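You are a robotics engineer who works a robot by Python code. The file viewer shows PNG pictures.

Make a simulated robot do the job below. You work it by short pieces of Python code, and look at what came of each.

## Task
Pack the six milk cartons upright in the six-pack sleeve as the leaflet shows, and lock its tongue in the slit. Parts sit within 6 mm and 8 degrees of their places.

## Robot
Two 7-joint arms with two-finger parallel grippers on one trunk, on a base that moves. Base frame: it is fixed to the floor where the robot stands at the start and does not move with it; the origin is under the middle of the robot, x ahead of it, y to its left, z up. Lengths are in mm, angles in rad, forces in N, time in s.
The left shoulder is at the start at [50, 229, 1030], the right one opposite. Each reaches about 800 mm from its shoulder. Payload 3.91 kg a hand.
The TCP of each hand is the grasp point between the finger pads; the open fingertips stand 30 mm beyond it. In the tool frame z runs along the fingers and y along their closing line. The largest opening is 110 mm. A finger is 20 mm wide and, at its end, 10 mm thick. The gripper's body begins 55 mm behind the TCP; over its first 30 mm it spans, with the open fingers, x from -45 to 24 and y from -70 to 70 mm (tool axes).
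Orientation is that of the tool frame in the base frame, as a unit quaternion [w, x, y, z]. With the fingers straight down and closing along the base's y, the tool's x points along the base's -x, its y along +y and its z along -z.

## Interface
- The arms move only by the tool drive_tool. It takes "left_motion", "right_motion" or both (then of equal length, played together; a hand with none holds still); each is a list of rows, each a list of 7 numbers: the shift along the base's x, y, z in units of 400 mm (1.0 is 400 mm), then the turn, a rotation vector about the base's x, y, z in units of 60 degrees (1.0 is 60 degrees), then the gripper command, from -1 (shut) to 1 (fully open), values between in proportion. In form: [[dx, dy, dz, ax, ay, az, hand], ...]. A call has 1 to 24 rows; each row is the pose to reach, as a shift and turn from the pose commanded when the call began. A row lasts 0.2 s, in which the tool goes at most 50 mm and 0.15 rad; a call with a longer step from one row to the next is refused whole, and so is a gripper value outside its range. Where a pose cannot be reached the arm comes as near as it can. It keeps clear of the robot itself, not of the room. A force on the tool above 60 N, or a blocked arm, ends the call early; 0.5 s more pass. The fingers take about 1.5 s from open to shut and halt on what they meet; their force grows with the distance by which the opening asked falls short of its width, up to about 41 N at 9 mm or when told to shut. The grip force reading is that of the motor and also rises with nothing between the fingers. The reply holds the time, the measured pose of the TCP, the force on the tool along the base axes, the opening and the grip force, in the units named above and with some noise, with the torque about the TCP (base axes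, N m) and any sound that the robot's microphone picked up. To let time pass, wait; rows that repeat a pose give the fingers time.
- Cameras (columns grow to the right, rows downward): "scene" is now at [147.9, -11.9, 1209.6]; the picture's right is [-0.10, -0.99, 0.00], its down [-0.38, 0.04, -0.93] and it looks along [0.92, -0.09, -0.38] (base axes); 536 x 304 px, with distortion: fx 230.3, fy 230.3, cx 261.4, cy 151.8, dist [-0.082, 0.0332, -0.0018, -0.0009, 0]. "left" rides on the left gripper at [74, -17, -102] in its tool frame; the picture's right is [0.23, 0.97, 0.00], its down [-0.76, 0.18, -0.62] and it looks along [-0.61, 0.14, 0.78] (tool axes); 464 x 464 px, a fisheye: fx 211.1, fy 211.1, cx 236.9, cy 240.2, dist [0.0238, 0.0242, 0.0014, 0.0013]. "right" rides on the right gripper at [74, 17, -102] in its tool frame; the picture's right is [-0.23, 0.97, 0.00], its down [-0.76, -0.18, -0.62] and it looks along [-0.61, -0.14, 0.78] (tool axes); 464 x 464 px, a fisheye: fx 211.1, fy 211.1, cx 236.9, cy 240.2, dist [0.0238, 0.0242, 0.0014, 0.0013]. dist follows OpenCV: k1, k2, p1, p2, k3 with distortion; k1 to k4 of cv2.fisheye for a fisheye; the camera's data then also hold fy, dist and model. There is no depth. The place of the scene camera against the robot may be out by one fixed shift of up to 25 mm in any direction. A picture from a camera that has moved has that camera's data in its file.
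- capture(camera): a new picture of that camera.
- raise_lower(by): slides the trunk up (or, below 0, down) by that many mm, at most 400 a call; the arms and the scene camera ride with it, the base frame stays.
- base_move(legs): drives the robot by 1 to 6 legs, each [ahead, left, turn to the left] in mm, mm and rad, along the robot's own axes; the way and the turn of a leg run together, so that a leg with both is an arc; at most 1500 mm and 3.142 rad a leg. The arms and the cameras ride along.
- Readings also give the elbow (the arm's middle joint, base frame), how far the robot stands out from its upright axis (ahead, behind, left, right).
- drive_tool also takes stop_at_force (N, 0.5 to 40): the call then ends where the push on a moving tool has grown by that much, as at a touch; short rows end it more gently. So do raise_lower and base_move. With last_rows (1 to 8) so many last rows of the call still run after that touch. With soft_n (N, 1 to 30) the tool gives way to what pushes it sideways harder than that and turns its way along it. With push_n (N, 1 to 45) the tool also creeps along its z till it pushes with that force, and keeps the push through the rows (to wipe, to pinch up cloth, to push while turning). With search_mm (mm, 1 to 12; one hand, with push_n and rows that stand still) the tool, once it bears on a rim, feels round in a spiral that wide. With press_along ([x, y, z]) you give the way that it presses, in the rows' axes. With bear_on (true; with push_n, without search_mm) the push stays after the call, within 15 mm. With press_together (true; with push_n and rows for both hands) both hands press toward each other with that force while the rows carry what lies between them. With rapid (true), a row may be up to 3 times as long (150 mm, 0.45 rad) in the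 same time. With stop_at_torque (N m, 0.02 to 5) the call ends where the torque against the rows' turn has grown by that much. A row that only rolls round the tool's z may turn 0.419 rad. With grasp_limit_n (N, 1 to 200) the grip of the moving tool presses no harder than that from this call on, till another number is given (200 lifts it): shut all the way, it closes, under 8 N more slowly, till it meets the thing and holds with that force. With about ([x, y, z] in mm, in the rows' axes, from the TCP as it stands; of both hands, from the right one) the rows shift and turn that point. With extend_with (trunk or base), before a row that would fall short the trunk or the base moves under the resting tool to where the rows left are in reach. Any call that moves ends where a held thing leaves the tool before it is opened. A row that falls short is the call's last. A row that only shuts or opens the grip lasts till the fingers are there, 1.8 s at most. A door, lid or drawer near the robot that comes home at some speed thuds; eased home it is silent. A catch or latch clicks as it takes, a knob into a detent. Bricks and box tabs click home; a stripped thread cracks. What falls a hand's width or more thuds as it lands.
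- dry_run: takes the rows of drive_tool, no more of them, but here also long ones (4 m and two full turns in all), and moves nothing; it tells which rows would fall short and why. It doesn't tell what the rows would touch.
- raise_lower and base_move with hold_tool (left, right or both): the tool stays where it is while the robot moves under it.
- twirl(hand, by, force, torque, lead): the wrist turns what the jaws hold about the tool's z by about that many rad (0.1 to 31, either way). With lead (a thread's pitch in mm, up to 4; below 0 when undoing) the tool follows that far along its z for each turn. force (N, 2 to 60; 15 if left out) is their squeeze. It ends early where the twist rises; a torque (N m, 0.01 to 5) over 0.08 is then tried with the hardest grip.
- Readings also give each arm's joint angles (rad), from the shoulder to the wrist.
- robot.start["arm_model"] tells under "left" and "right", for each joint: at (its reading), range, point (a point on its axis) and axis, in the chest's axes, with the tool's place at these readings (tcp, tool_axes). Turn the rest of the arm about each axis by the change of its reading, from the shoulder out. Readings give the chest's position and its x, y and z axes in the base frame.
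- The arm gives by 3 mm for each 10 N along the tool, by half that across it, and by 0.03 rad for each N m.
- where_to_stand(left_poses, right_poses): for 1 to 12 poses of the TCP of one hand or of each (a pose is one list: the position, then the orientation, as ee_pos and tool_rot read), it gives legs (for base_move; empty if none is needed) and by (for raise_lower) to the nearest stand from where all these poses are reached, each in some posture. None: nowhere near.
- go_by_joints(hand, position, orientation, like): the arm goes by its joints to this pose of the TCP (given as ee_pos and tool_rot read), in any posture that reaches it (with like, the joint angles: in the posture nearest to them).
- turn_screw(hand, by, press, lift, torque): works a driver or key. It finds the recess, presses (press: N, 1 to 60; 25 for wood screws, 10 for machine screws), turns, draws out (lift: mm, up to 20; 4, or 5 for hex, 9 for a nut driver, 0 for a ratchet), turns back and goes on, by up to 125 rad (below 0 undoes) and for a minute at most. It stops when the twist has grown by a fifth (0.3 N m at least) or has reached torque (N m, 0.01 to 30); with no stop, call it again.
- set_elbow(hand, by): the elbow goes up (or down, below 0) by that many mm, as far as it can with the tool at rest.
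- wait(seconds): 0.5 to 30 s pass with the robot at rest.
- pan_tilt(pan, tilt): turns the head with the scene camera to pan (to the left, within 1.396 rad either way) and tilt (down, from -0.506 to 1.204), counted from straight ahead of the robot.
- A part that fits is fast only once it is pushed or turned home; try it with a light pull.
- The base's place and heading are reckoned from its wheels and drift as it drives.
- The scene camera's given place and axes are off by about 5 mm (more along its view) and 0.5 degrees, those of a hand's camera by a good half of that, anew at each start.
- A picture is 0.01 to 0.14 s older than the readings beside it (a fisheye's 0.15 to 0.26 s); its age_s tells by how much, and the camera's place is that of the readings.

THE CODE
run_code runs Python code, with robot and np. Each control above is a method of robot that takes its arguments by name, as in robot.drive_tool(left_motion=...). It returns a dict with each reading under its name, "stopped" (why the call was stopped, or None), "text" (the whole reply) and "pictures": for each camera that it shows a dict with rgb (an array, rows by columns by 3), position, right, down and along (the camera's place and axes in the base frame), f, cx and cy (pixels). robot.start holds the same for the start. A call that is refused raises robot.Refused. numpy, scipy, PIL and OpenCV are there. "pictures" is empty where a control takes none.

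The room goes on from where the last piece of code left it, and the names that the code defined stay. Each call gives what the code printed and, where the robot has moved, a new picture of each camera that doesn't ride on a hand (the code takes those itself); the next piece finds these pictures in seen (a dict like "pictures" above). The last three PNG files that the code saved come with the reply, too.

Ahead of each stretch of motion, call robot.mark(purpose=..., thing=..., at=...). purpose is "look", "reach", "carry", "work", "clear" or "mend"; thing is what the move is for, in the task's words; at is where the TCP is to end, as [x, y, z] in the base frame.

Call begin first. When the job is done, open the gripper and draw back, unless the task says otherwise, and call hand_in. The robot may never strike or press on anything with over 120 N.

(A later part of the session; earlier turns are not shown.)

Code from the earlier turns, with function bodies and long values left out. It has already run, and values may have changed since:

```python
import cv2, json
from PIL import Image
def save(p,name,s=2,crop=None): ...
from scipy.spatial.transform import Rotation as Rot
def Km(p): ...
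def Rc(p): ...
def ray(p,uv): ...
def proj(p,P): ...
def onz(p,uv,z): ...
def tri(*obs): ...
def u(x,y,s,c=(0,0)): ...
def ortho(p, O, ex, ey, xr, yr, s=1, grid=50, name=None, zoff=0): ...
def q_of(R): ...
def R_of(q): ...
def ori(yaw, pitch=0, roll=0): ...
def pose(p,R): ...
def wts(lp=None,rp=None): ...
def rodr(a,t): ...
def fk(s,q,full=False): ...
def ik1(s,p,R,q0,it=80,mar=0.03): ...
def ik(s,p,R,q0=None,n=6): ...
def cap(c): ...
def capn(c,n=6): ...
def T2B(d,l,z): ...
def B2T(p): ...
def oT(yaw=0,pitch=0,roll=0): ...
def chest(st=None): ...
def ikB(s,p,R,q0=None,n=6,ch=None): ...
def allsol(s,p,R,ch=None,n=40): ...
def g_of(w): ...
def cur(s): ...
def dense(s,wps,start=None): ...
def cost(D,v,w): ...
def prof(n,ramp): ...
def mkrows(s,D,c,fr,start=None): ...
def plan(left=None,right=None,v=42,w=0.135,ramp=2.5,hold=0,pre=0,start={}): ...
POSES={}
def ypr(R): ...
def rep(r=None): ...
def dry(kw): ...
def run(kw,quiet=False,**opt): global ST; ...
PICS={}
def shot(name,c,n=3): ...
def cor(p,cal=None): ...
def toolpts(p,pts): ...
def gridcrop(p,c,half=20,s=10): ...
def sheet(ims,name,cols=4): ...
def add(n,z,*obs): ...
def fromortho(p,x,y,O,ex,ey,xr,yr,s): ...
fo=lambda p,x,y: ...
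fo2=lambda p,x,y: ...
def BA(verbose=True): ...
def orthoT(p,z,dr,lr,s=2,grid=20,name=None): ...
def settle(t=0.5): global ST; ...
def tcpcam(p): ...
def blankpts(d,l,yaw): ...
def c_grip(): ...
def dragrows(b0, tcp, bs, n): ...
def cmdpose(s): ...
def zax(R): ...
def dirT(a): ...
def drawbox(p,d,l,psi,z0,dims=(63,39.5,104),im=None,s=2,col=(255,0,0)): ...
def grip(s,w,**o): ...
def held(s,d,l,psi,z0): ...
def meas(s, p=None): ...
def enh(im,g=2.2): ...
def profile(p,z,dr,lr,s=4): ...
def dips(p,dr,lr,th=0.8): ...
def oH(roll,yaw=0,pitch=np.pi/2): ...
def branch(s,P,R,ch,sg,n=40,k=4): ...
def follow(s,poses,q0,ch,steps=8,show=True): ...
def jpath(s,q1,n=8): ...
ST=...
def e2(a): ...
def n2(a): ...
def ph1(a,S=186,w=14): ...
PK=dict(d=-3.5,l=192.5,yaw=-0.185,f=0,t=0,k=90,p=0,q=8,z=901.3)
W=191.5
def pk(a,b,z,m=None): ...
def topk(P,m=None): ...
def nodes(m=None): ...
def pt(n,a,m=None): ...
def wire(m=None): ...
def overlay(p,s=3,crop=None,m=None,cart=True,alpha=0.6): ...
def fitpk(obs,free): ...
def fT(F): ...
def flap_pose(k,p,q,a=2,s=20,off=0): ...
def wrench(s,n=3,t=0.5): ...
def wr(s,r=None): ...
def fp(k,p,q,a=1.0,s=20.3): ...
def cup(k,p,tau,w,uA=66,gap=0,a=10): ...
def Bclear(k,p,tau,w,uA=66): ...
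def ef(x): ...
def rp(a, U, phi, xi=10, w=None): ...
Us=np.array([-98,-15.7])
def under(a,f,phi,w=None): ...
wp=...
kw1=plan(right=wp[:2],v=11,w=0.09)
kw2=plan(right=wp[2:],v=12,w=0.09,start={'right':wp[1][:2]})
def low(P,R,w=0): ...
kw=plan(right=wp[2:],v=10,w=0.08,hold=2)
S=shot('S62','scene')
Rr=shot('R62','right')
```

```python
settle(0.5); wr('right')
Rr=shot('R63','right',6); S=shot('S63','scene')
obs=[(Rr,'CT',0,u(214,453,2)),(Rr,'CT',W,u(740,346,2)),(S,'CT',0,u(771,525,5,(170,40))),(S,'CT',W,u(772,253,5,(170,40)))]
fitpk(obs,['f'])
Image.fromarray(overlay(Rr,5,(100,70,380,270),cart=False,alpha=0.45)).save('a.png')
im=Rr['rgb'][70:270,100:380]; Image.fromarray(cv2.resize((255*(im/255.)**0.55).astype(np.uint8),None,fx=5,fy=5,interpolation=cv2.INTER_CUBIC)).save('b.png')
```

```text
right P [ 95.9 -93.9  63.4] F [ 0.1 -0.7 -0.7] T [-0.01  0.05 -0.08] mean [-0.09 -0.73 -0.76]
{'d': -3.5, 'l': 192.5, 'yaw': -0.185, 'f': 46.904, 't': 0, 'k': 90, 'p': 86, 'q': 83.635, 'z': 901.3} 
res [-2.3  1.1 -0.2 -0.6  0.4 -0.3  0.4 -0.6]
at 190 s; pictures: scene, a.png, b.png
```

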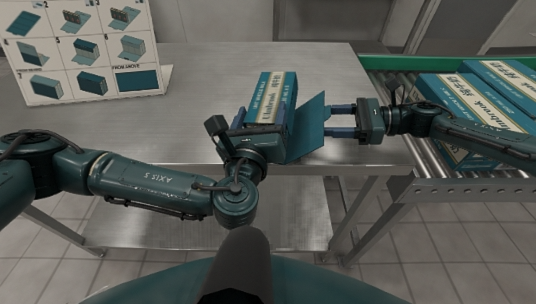

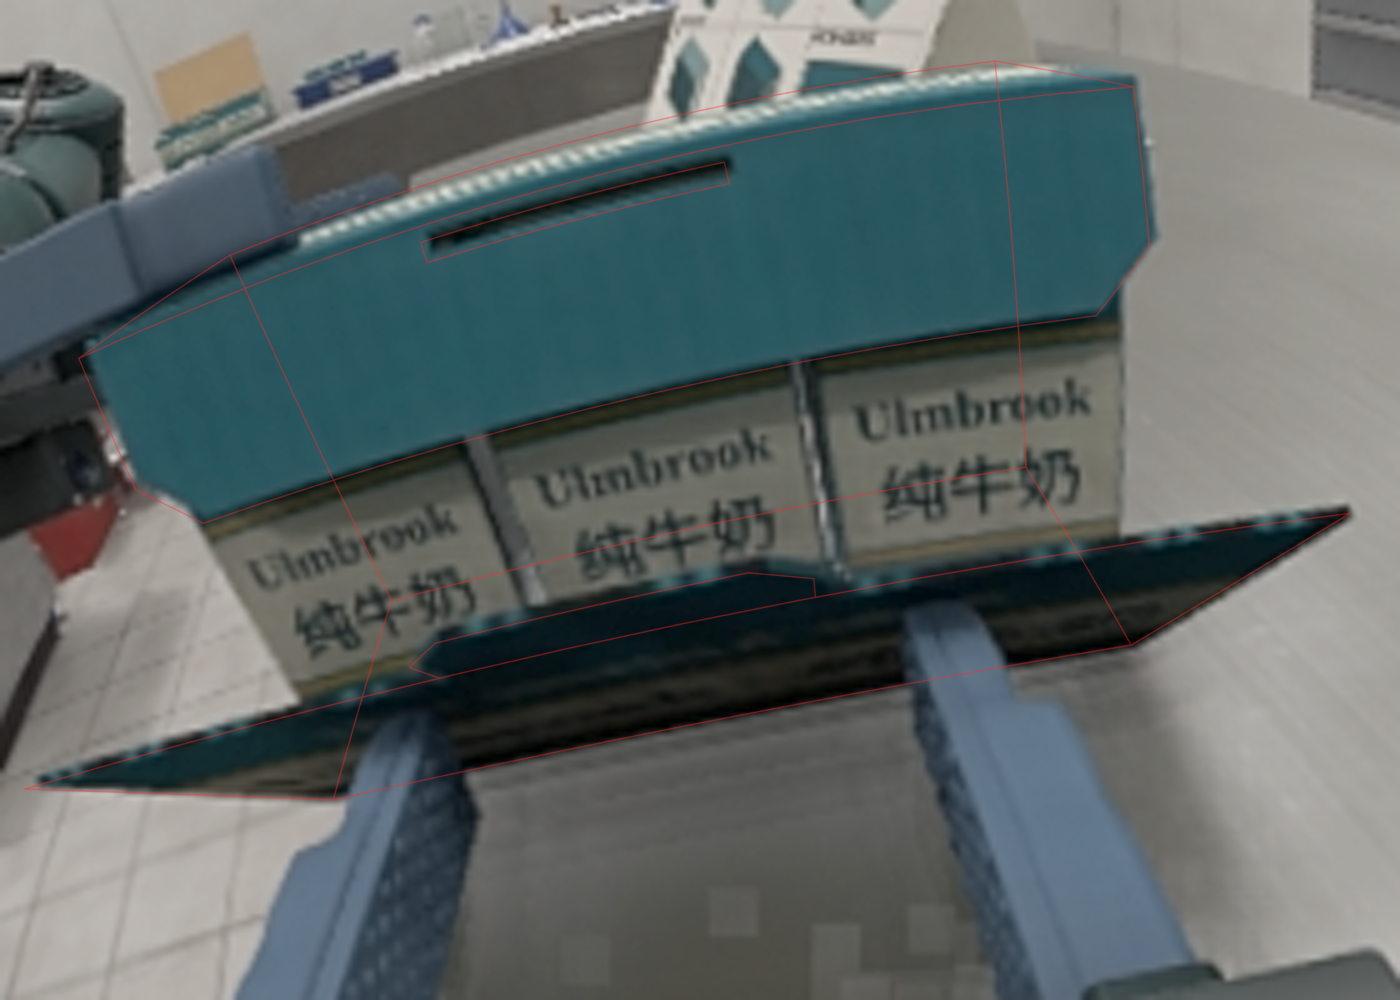

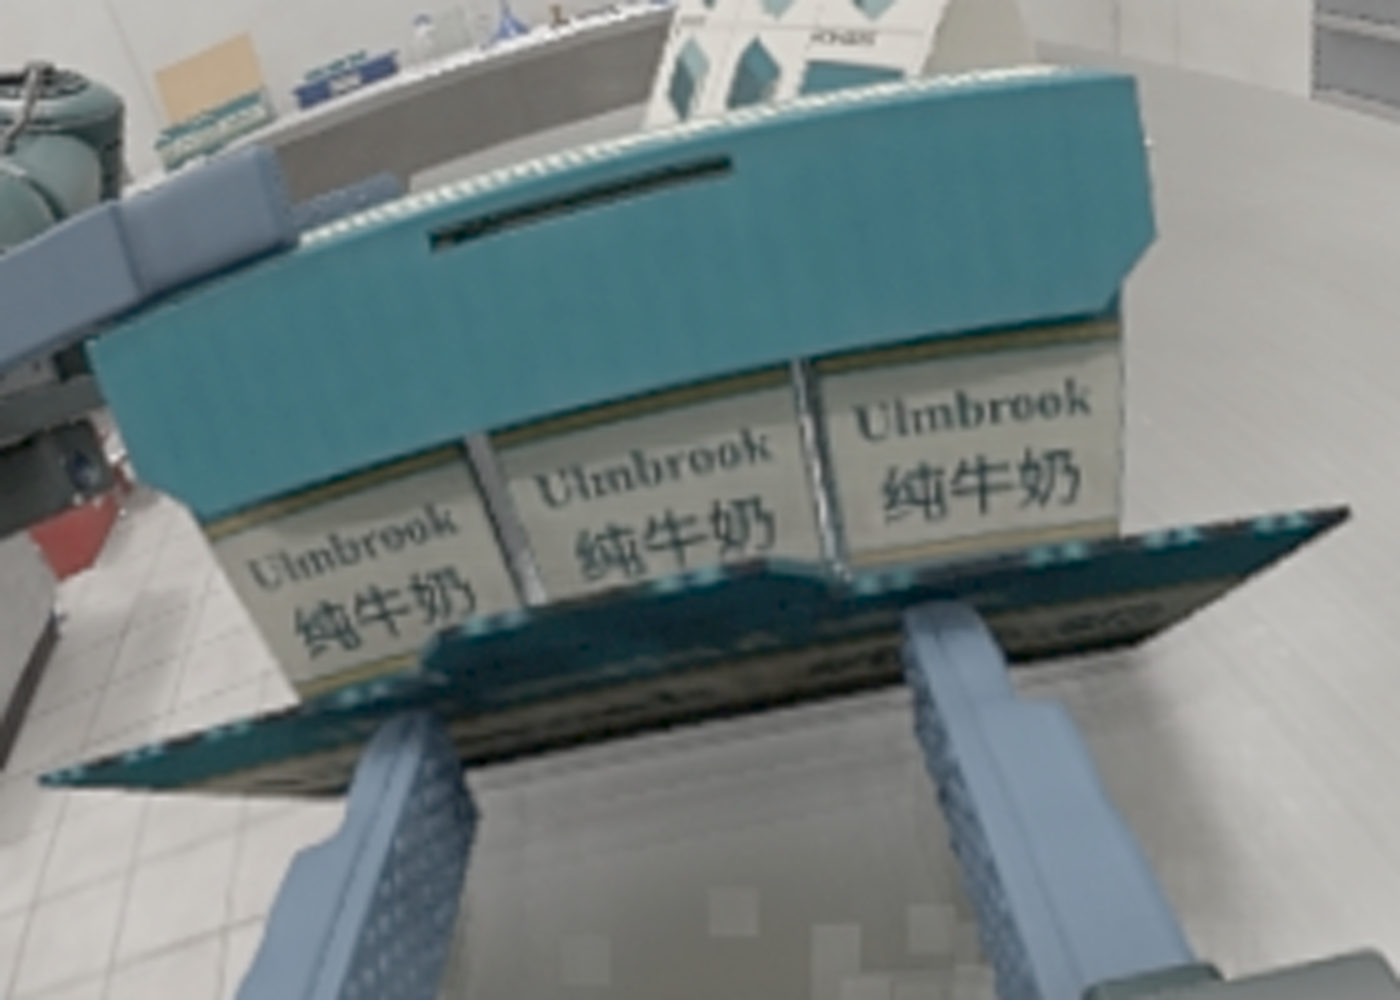

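```python
CTo=108*ef(47)-0.75*ef(137)
wp=[rp(96.5,CTo-3*ef(47),8),rp(97,CTo,8,xi=5),rp(97,CTo,8,xi=-3)]
robot.mark(purpose='reach',thing='tongue of the sleeve',at=[float(x) for x in wp[-1][0]])
kw=plan(right=wp,v=6,w=0.05,hold=2); dry(kw); run(kw,quiet=True); wr('right')
Rr=shot('R64','right',6); S=shot('S64','scene')
Image.fromarray(overlay(Rr,5,(100,110,380,290),cart=False,alpha=0.45)).save('a.png')
im=Rr['rgb'][150:270,160:330]; Image.fromarray(cv2.resize((255*(im/255.)**0.55).astype(np.uint8),None,fx=8,fy=8,interpolation=cv2.INTER_CUBIC)).save('b.png')
Image.fromarray(overlay(S,8,(270,70,390,170),alpha=0.4)).save('c.png')
```

```text
dry 9 rows: every row is in reach
right P [  97.  -104.6   84.6] F [-0.4 -0.1 -0.3] T [-0.01  0.01  0.09] mean [-0.32 -0.34 -0.1 ]
at 192 s; pictures: scene, a.png, b.png, c.png
```

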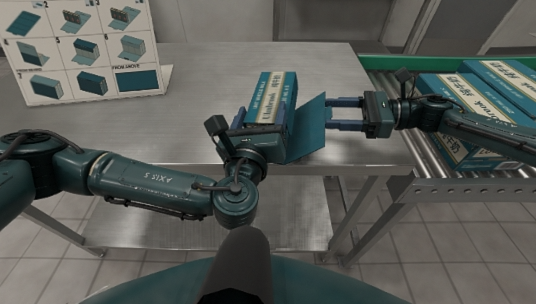

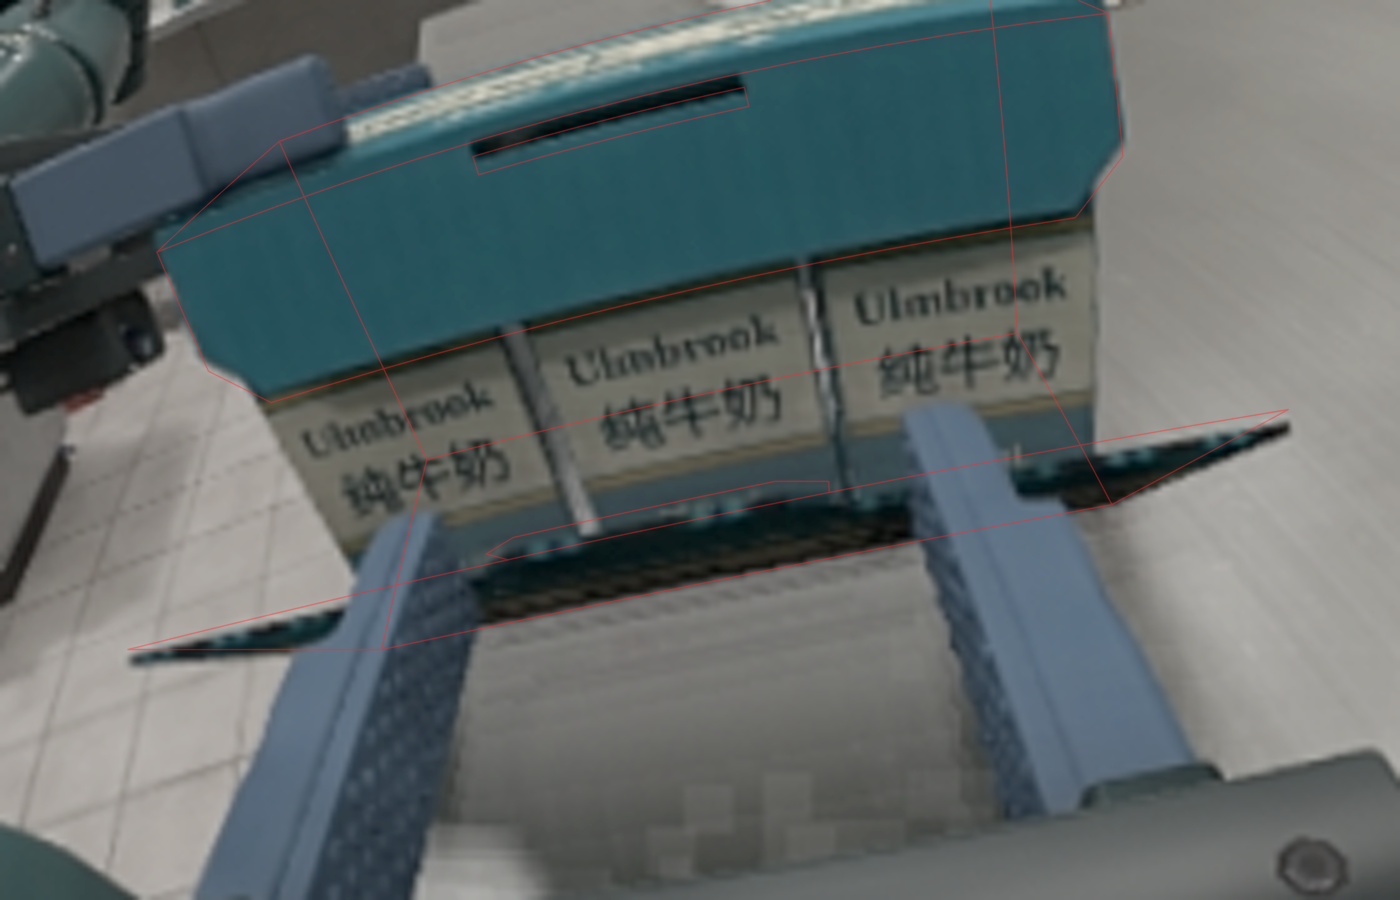

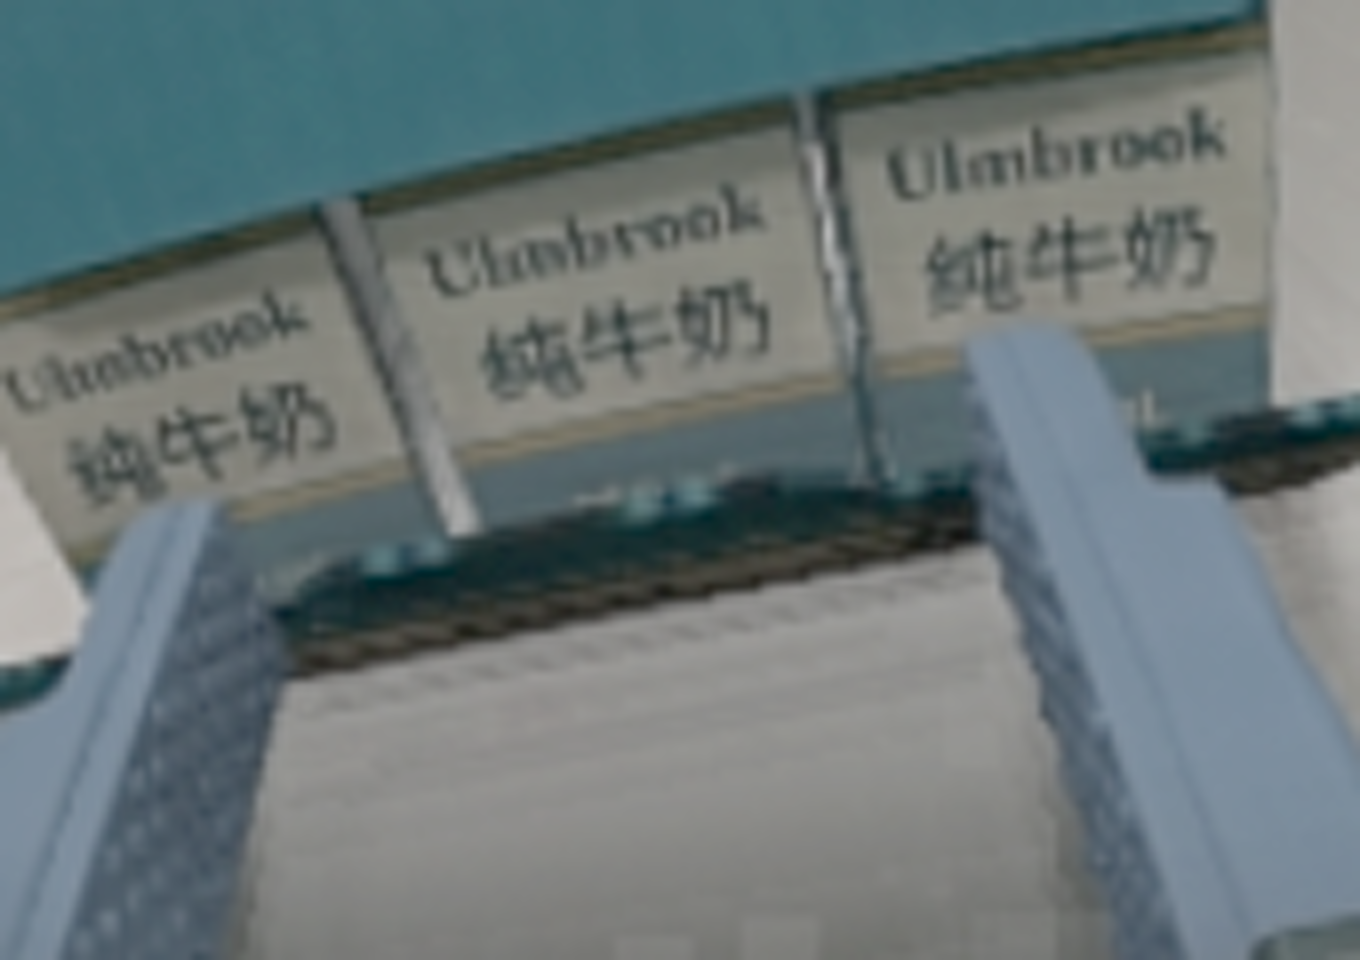

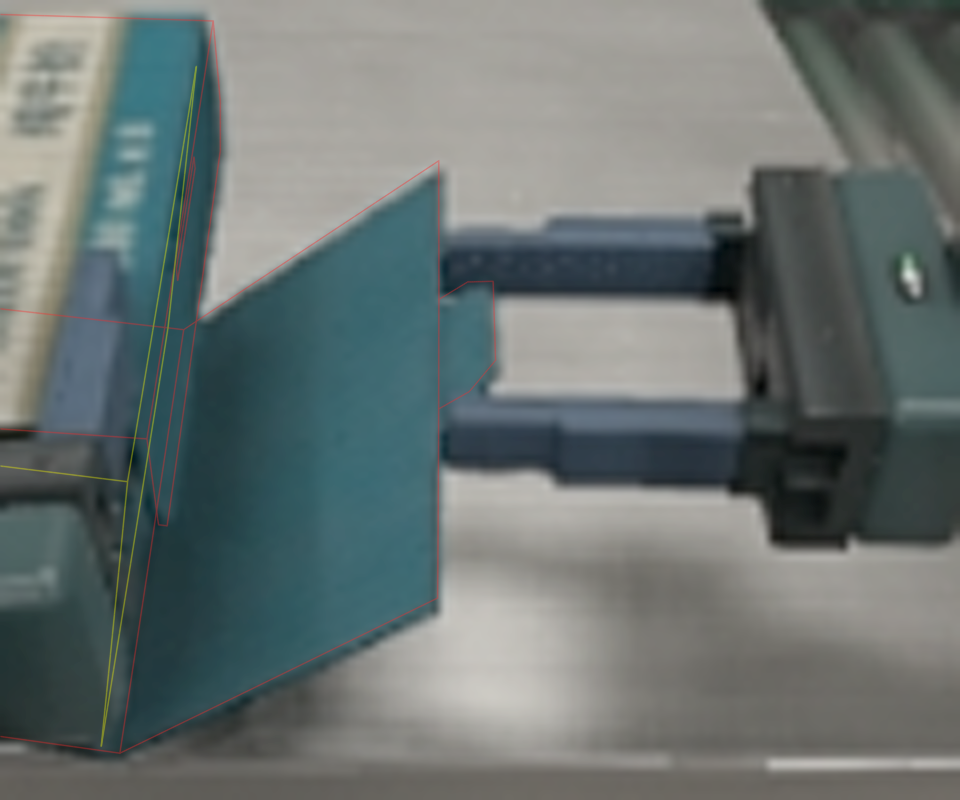

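```python
c=(100,110)
obs=[(Rr,'CT',0,u(131,660,5,c)),(Rr,'CT',W,u(1290,428,5,c)),(S,'CT',0,u(440,611,8,(270,70))),(S,'CT',W,u(440,170,8,(270,70)))]
fitpk(obs,['f'])
P,R=meas('right',Rr); P2,_=cur('right')
for PP in (P,P2):
    print('TCP',topk(PP).round(1),[ (n,R.inv().apply(pt(n,96.5)-PP).round(1)) for n in ('CT','T1','T2')])
# finger tip corners in the picture, assuming pads at y=+-w/2
cam=cor(Rr); w=ST['right_width']
for nm,uv,y in (('far top',u(968,340,8,(160,150)),w/2),('far bottom',u(978,490,8,(160,150)),w/2),('near top',u(216,503,8,(160,150)),-w/2),('near bottom',u(288,640,8,(160,150)),-w/2)):
    o=R.inv().apply(cam['position']-P); d=R.inv().apply(ray(cam,uv)); print(nm,(o+d*(y-o[1])/d[1]).round(1),'| on z=30',(o+d*(30-o[2])/d[2]).round(1))
for nm,uv in (('edge far',u(960,478,8,(160,150))),('edge near',u(280,612,8,(160,150)))):
    o=R.inv().apply(cam['position']-P); d=R.inv().apply(ray(cam,uv)); print(nm,'on z=30',(o+d*(30-o[2])/d[2]).round(1))
```

```text
{'d': -3.5, 'l': 192.5, 'yaw': -0.185, 'f': 45.554, 't': 0, 'k': 90, 'p': 86, 'q': 83.635, 'z': 901.3} 
res [-0.2  0.7  0.3 -0.5  0.4 -1.   0.4 -0.5]
TCP [  97.  -104.7   85.2] [('CT', array([-4. , -0.6, 29.9])), ('T1', array([ 2.1, -0.6, 22. ])), ('T2', array([ 7.3, -0.6, 15.2]))]
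TCP [  97.  -104.6   84.6] [('CT', array([-3.5, -0.6, 29.7])), ('T1', array([ 2.6, -0.6, 21.8])), ('T2', array([ 7.8, -0.6, 15.1]))]
far top [20.2 32.7  8.5] | on z=30 [ 9.1 35.2 30. ]
far bottom [ 3.1 32.7 15.7] | on z=30 [-6.  34.3 30. ]
near top [  9.2 -32.7  29.1] | on z=30 [  8.8 -33.   30. ]
near bottom [ -8.8 -32.7  32.3] | on z=30 [ -7.3 -31.8  30. ]
edge far on z=30 [-4.4 32.8 30. ]
edge near on z=30 [ -4.1 -31.4  30. ]
at 192 s; pictures: none, as the robot has not moved
```

```python
def cambox(P,R,s='right',ex=((-15,15),(-15,15),(-30,0))):
    sg=1 if s=='right' else -1
    r=np.array([-0.23*sg,0.97,0]); d=np.array([-0.76,-0.18*sg,-0.62]); al=np.array([-0.61,-0.14*sg,0.78]); c=np.array([74,17*sg,-102.])
    return np.array([P+R.apply(c+x*r+y*d+z*al) for x in ex[0] for y in ex[1] for z in ex[2]])
def drawb(p,pts,s=10,half=22):
    c=cor(p); uv=proj(c,pts); m=uv.mean(0); x0,y0=int(m[0])-half,int(m[1])-half
    im=cv2.resize(p['rgb'][y0:y0+2*half,x0:x0+2*half],None,fx=s,fy=s,interpolation=cv2.INTER_CUBIC); im=(255*(im/255.)**0.6).astype(np.uint8)
    q=((uv-[x0,y0]+.5)*s).astype(int)
    for i in range(8):
        for j in range(i):
            if bin(i^j).count('1')==1: cv2.line(im,tuple(map(int,q[i])),tuple(map(int,q[j])),(255,0,0),1,cv2.LINE_AA)
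    return im
ims=[]
for nm,s in (('S59','right'),('S60','right'),('S64','right'),('S53','left'),('S56','left'),('S64','left')):
    p=PICS[nm]; st=p['st']; ims.append(drawb(p,cambox(np.array(st[s+'_ee_pos']),R_of(st[s+'_tool_rot']),s)))
Image.fromarray(np.vstack([np.hstack(ims[:3]),np.hstack(ims[3:])])).save('a.png')
```

```text
at 192 s; pictures: a.png
```

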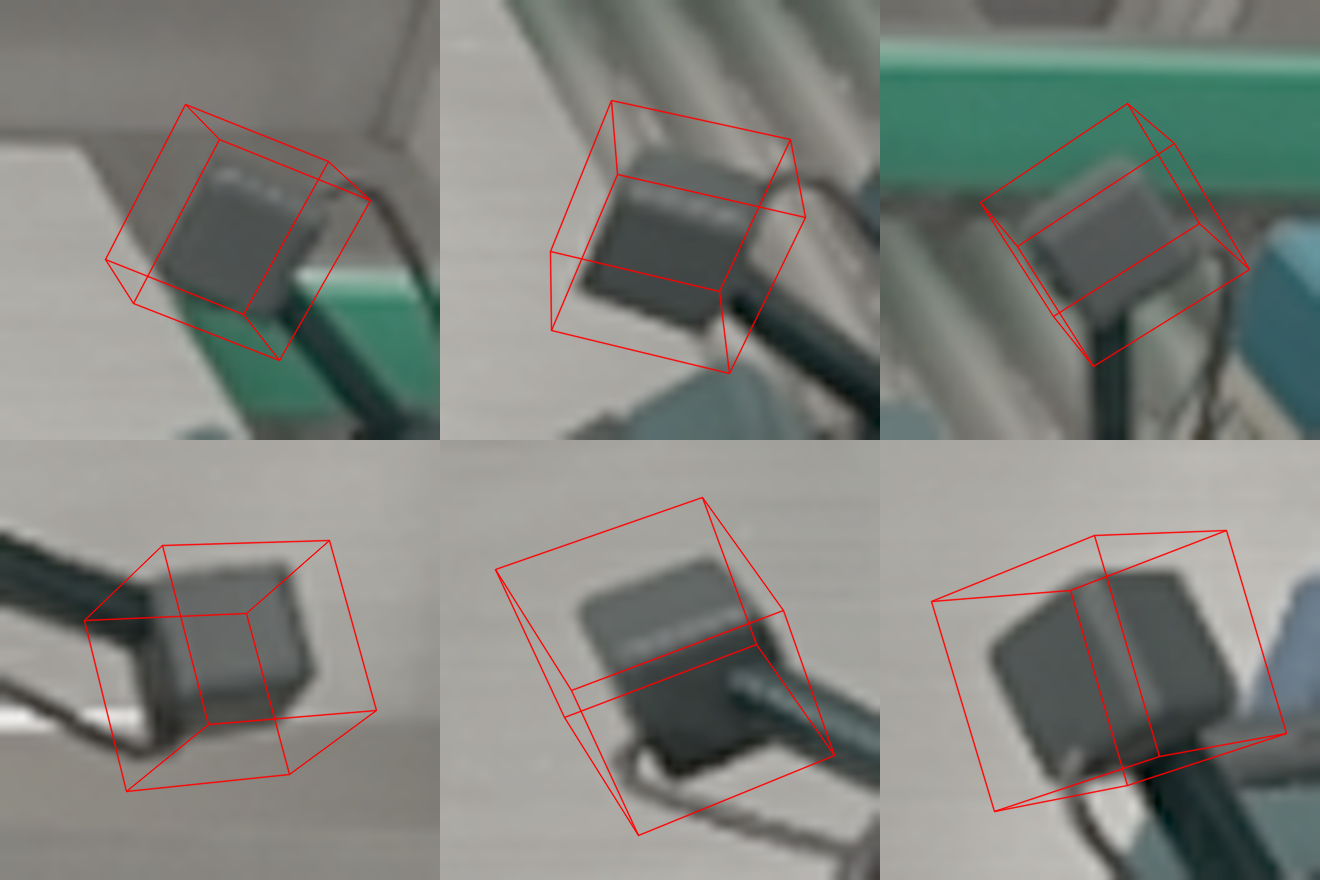

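```python
robot.mark(purpose='work',thing='tongue of the sleeve',at=[float(x) for x in rp(97,108*ef(25),111,xi=-3.8)[0]])
grip('right',0,quiet=True); print('w',ST['right_width'],'gf',ST['right_finger_force']); wr('right')
Rr=shot('R65','right',4)
P,R=cur('right'); f0=PK['f']; piv=R.inv().apply(pt('CT',topk(P)[0])-P); print(piv.round(1))
P0t,R0t,a0t=P.copy(),R,topk(P)[0]
def tong(f,t,w=0):
    Rn=Rot.from_rotvec(-np.radians(f+t-f0)*dirT(PK['yaw']))*R0t; b=108*ef(f)
    return pk(a0t,b[0],b[1])-Rn.apply(piv),Rn,w
print(ypr(tong(25,124)[1]),topk(tong(25,124)[0]).round(1), topk(tong(f0,0)[0]).round(1))
im=Rr['rgb'][150:270,160:330]; Image.fromarray(cv2.resize((255*(im/255.)**0.55).astype(np.uint8),None,fx=6,fy=6,interpolation=cv2.INTER_CUBIC)).save('b.png')
if 40<ST['right_width']<52:
    kw=plan(right=[tong(f0-(f0-25)*x/124,x) for x in (10,20,30,40,50,60)],v=8,w=0.1,hold=2); dry(kw); run(kw); wr('right'); wr('left')
    PK.update(f=f0-(f0-25)*60/124,t=60)
    Rr=shot('R66','right',4); S=shot('S66','scene')
    Image.fromarray(overlay(Rr,4,(80,60,400,290),cart=False,alpha=0.45)).save('a.png'); Image.fromarray(overlay(S,6,(220,50,390,180),alpha=0.4)).save('c.png')
```

```text
w 48.4 gf 40.5
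right P [  94.1 -106.1   86.2] F [-2.9 -2.5  2.2] T [-0.01  0.01 -0.02] mean [-1.64 -2.38  1.5 ]
[-5.  -0.  31.4]
('z', array([-0.065, -0.352, -0.934]), 'y', array([ 0.983, -0.184,  0.001])) [ 94.1 -81.9  73.2] [  94.1 -106.1   86.2]
dry 13 rows: every row is in reach
left T [  17.9  245.9 1022.5] z [ 0.984 -0.18  -0.003] y [-0.172 -0.944  0.283] F [-0.6 -0.8  1.5] w 73.0 gf 0.3 q [ 1.14  0.39 -1.76  2.08 -0.52 -1.57 -1.18] elb [-130.  576. 1062.]
right T [ 72.2  78.1 990.3] z [ 0.102  0.523 -0.846] y [ 0.983 -0.182  0.007] F [-2.3  1.3 -0.7] w 48.4 gf 41.0 q [ 1.8   0.82 -2.01  1.59 -0.97  0.89 -0.89] elb [-183. -194. 1231.]
>> right joints allow a turn about the tool's z of: [4.189, -2.269]
t 195.4 chest [73.5, 240.5, 1188.1]
right P [ 95.4 -98.5  89. ] F [-2.5  0.9 -0.7] T [ 0.06  0.04 -0.01] mean [-3.15  0.87 -0.65]
left P [ 11.2  56.4 121.2] F [-0.5 -0.9  1.5] T [-0.03 -0.01  0.02] mean [ 0.29 -0.03  0.76]
at 195 s; pictures: scene, b.png, a.png, c.png
```

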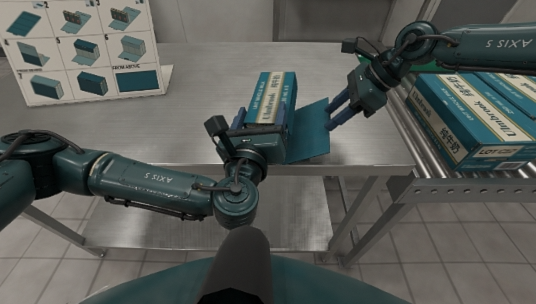

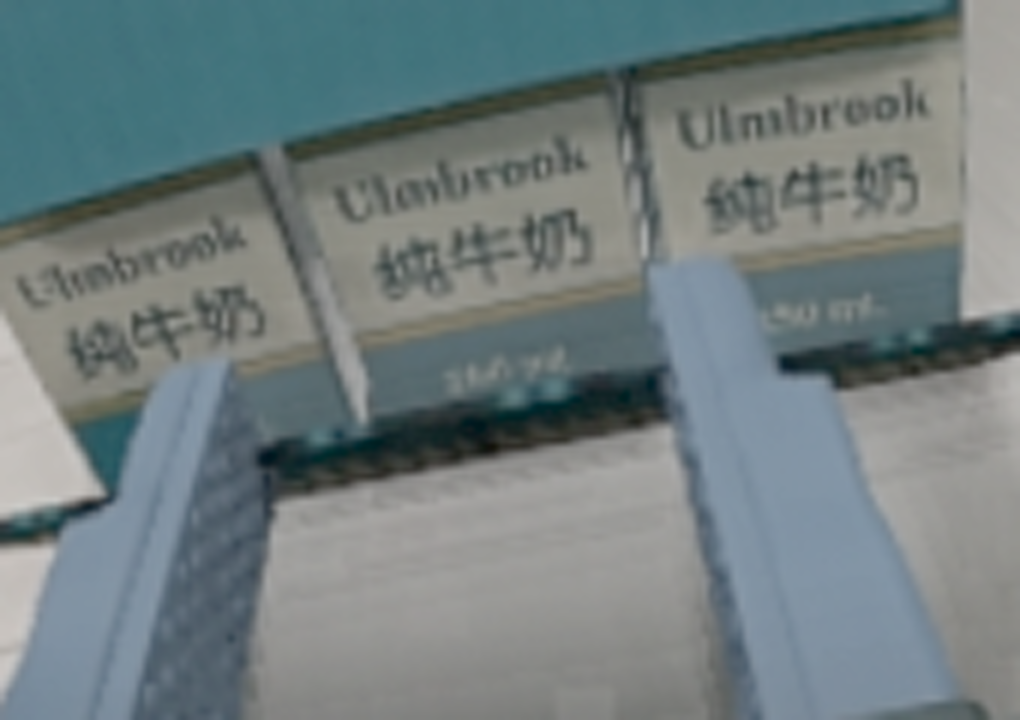

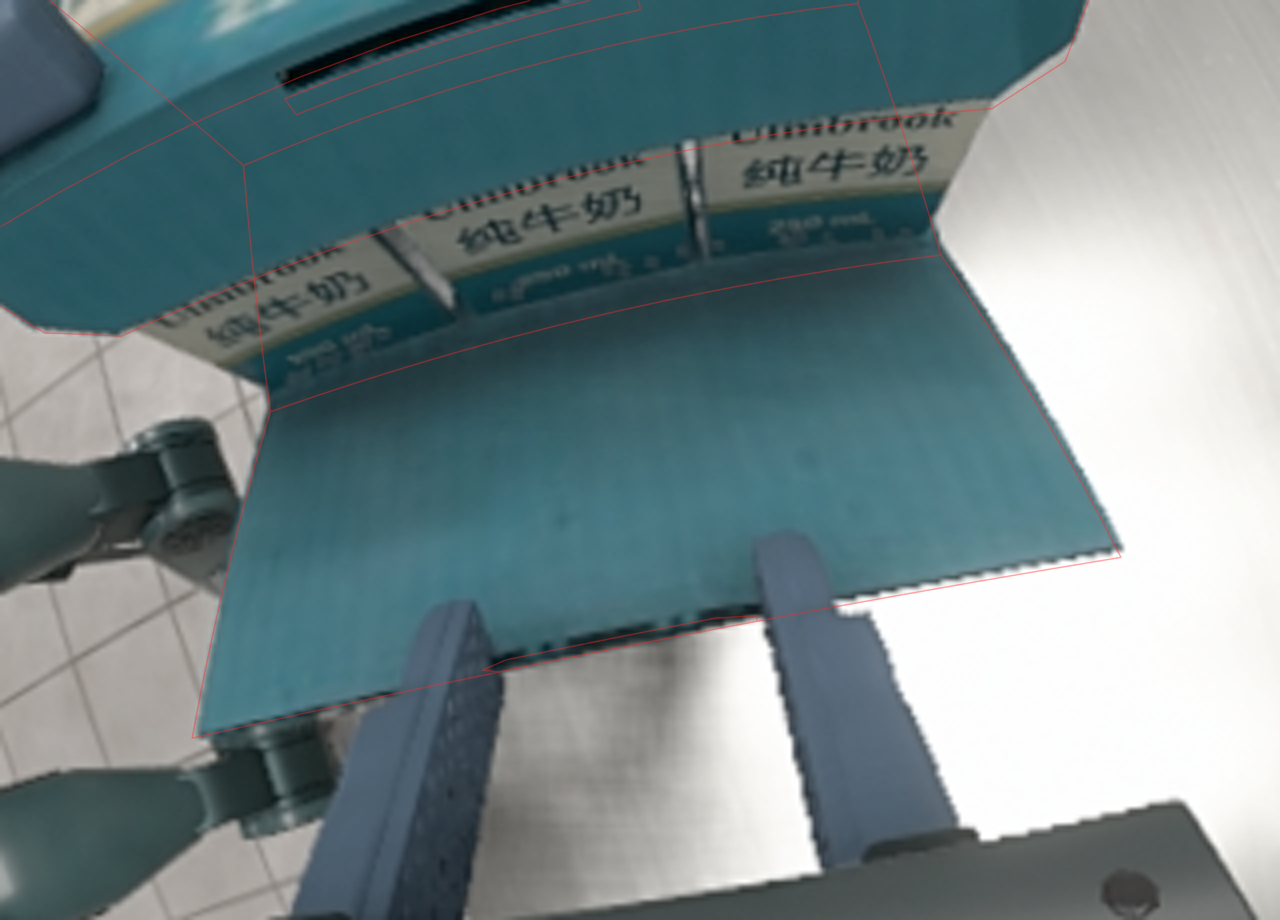

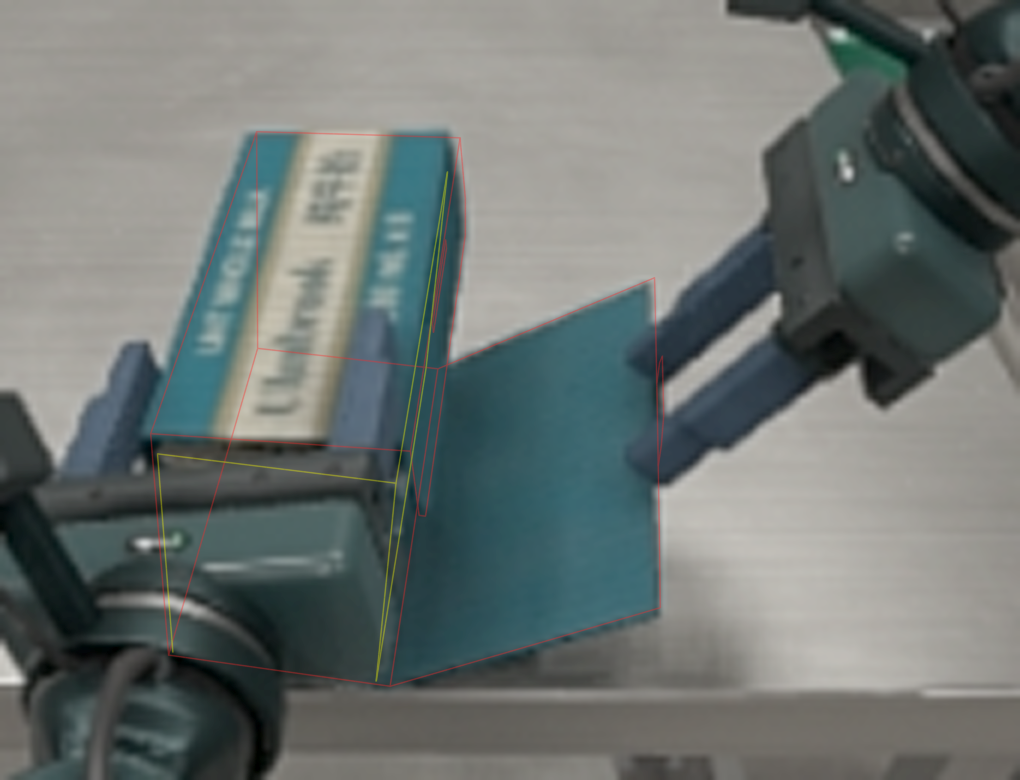

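```python
ft=lambda x:f0-(f0-25)*x/124
st=tong(ft(60),60); a0t-=0.5
kw=plan(right=[tong(ft(x),x) for x in (70,80,90,100,112,124)],v=8,w=0.1,hold=2,start={'right':st[:2]}); dry(kw)
print([round(float(topk(cambox(P,R)[np.argmin(cambox(P,R)[:,2])])[2]),0) for P,R in POSES['right']])
run(kw); wr('right'); wr('left')
PK.update(f=25,t=124)
Rr=shot('R67','right',4); S=shot('S67','scene')
Image.fromarray(overlay(Rr,4,(80,60,400,290),cart=False,alpha=0.45)).save('a.png'); Image.fromarray(overlay(S,6,(220,30,390,180),alpha=0.4)).save('c.png')
```

```text
dry 14 rows: every row is in reach
[213.0, 211.0, 207.0, 201.0, 195.0, 187.0, 178.0, 167.0, 155.0, 142.0, 132.0, 128.0, 128.0, 128.0]
left T [  17.9  245.9 1022.5] z [ 0.983 -0.183 -0.003] y [-0.174 -0.942  0.286] F [-0.3  0.3  0.8] w 73.0 gf 0.4 q [ 1.14  0.39 -1.75  2.08 -0.51 -1.57 -1.19] elb [-131.  578. 1060.]
right T [ 75.5  96.5 972.8] z [-0.055 -0.355 -0.933] y [ 0.984 -0.177  0.009] F [-2.1  3.  -0.8] w 48.4 gf 40.4 q [ 1.88  0.23 -2.21  1.31 -1.28  1.46 -0.47] elb [-106.  -34. 1265.]
>> right joints allow a turn about the tool's z of: [3.491, -2.443]
t 198.3 chest [73.8, 238.8, 1185.3]
right P [ 95.3 -79.9  71.5] F [-2.6  2.6 -0.8] T [0.07 0.06 0.3 ] mean [-1.96  1.76 -1.31]
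left P [ 11.2  56.4 121.2] F [-0.4  0.2  0.8] T [-0.04  0.    0.05] mean [ 0.   -0.28  1.31]
at 198 s; pictures: scene, a.png, c.png
```

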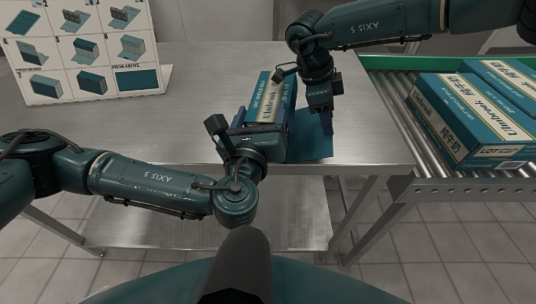

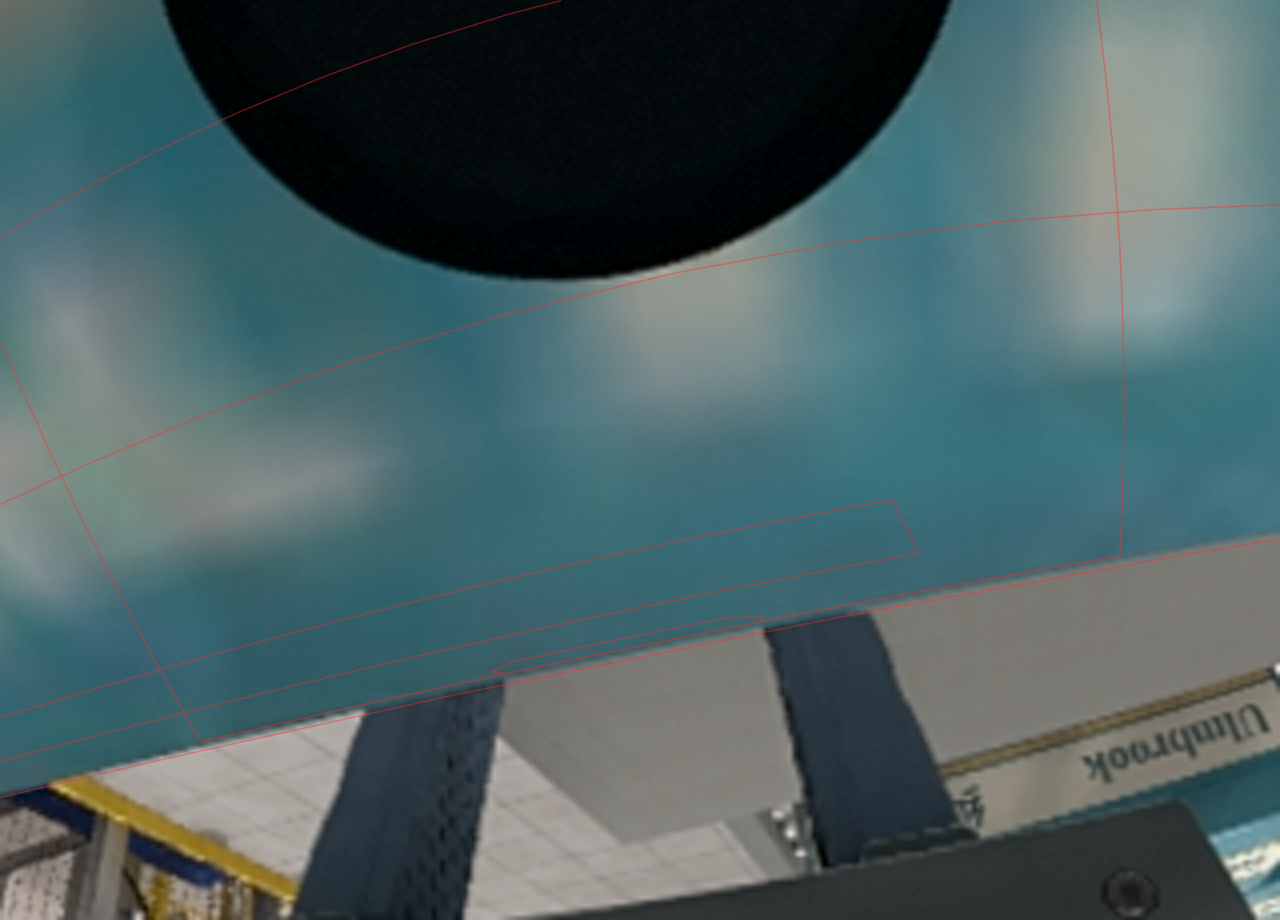

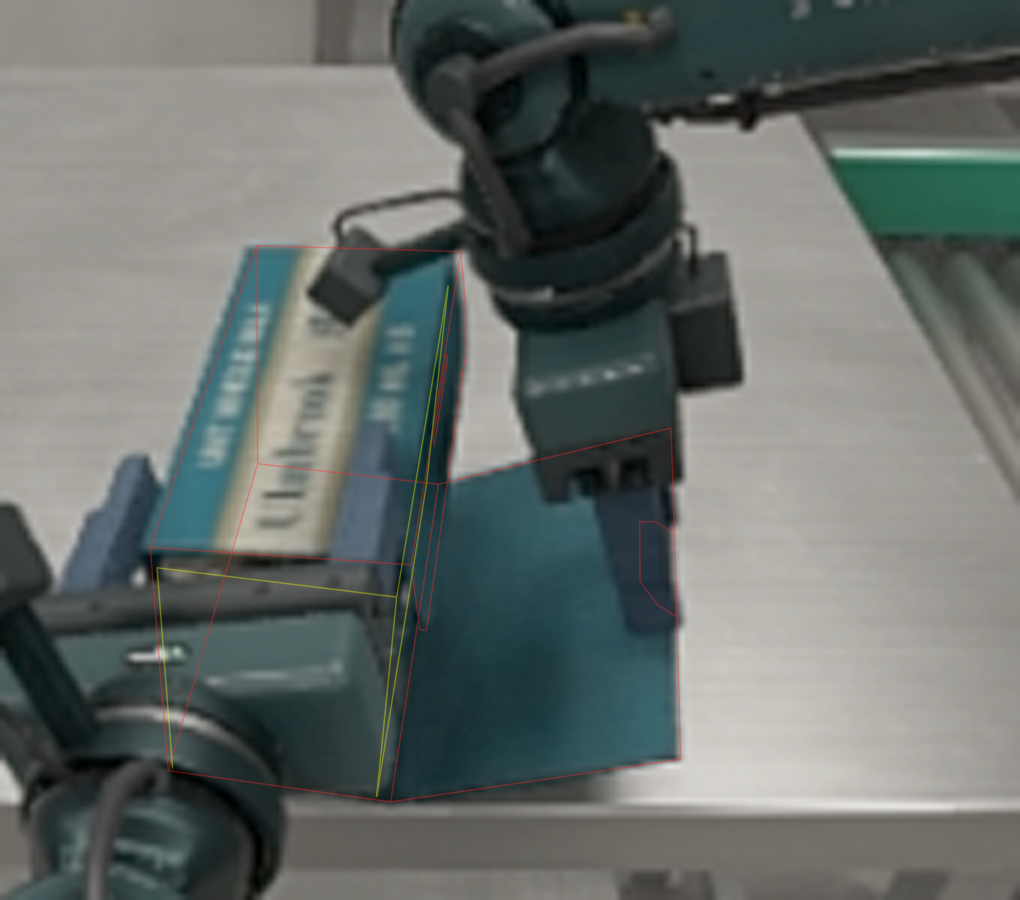

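```python
st=tong(25,124)
robot.mark(purpose='clear',thing='tongue of the sleeve',at=[float(x) for x in tong(28,90)[0]])
kw=plan(right=[tong(26,112),tong(27,100),tong(28,90)],v=8,w=0.11,start={'right':st[:2]})
kw['right_motion']+= [kw['right_motion'][-1][:6]+[g_of(66)]]
run(kw,quiet=True); print(ST['right_width']); settle(0.5); wr('right')
PK.update(f=28,t=85)
Rr=shot('R68','right',6); S=shot('S68','scene'); L=shot('L68','left')
Image.fromarray(overlay(Rr,4,(80,60,400,290),cart=False,alpha=0.45)).save('a.png'); Image.fromarray(overlay(S,6,(220,30,390,180),alpha=0.4)).save('c.png'); Image.fromarray(overlay(L,2)).save('b.png')
```

```text
66.5
right P [ 95.6 -95.3  80.3] F [0.3 0.5 0.1] T [0.01 0.02 0.  ] mean [-0.    0.33  0.31]
at 201 s; pictures: scene, a.png, c.png, b.png
```

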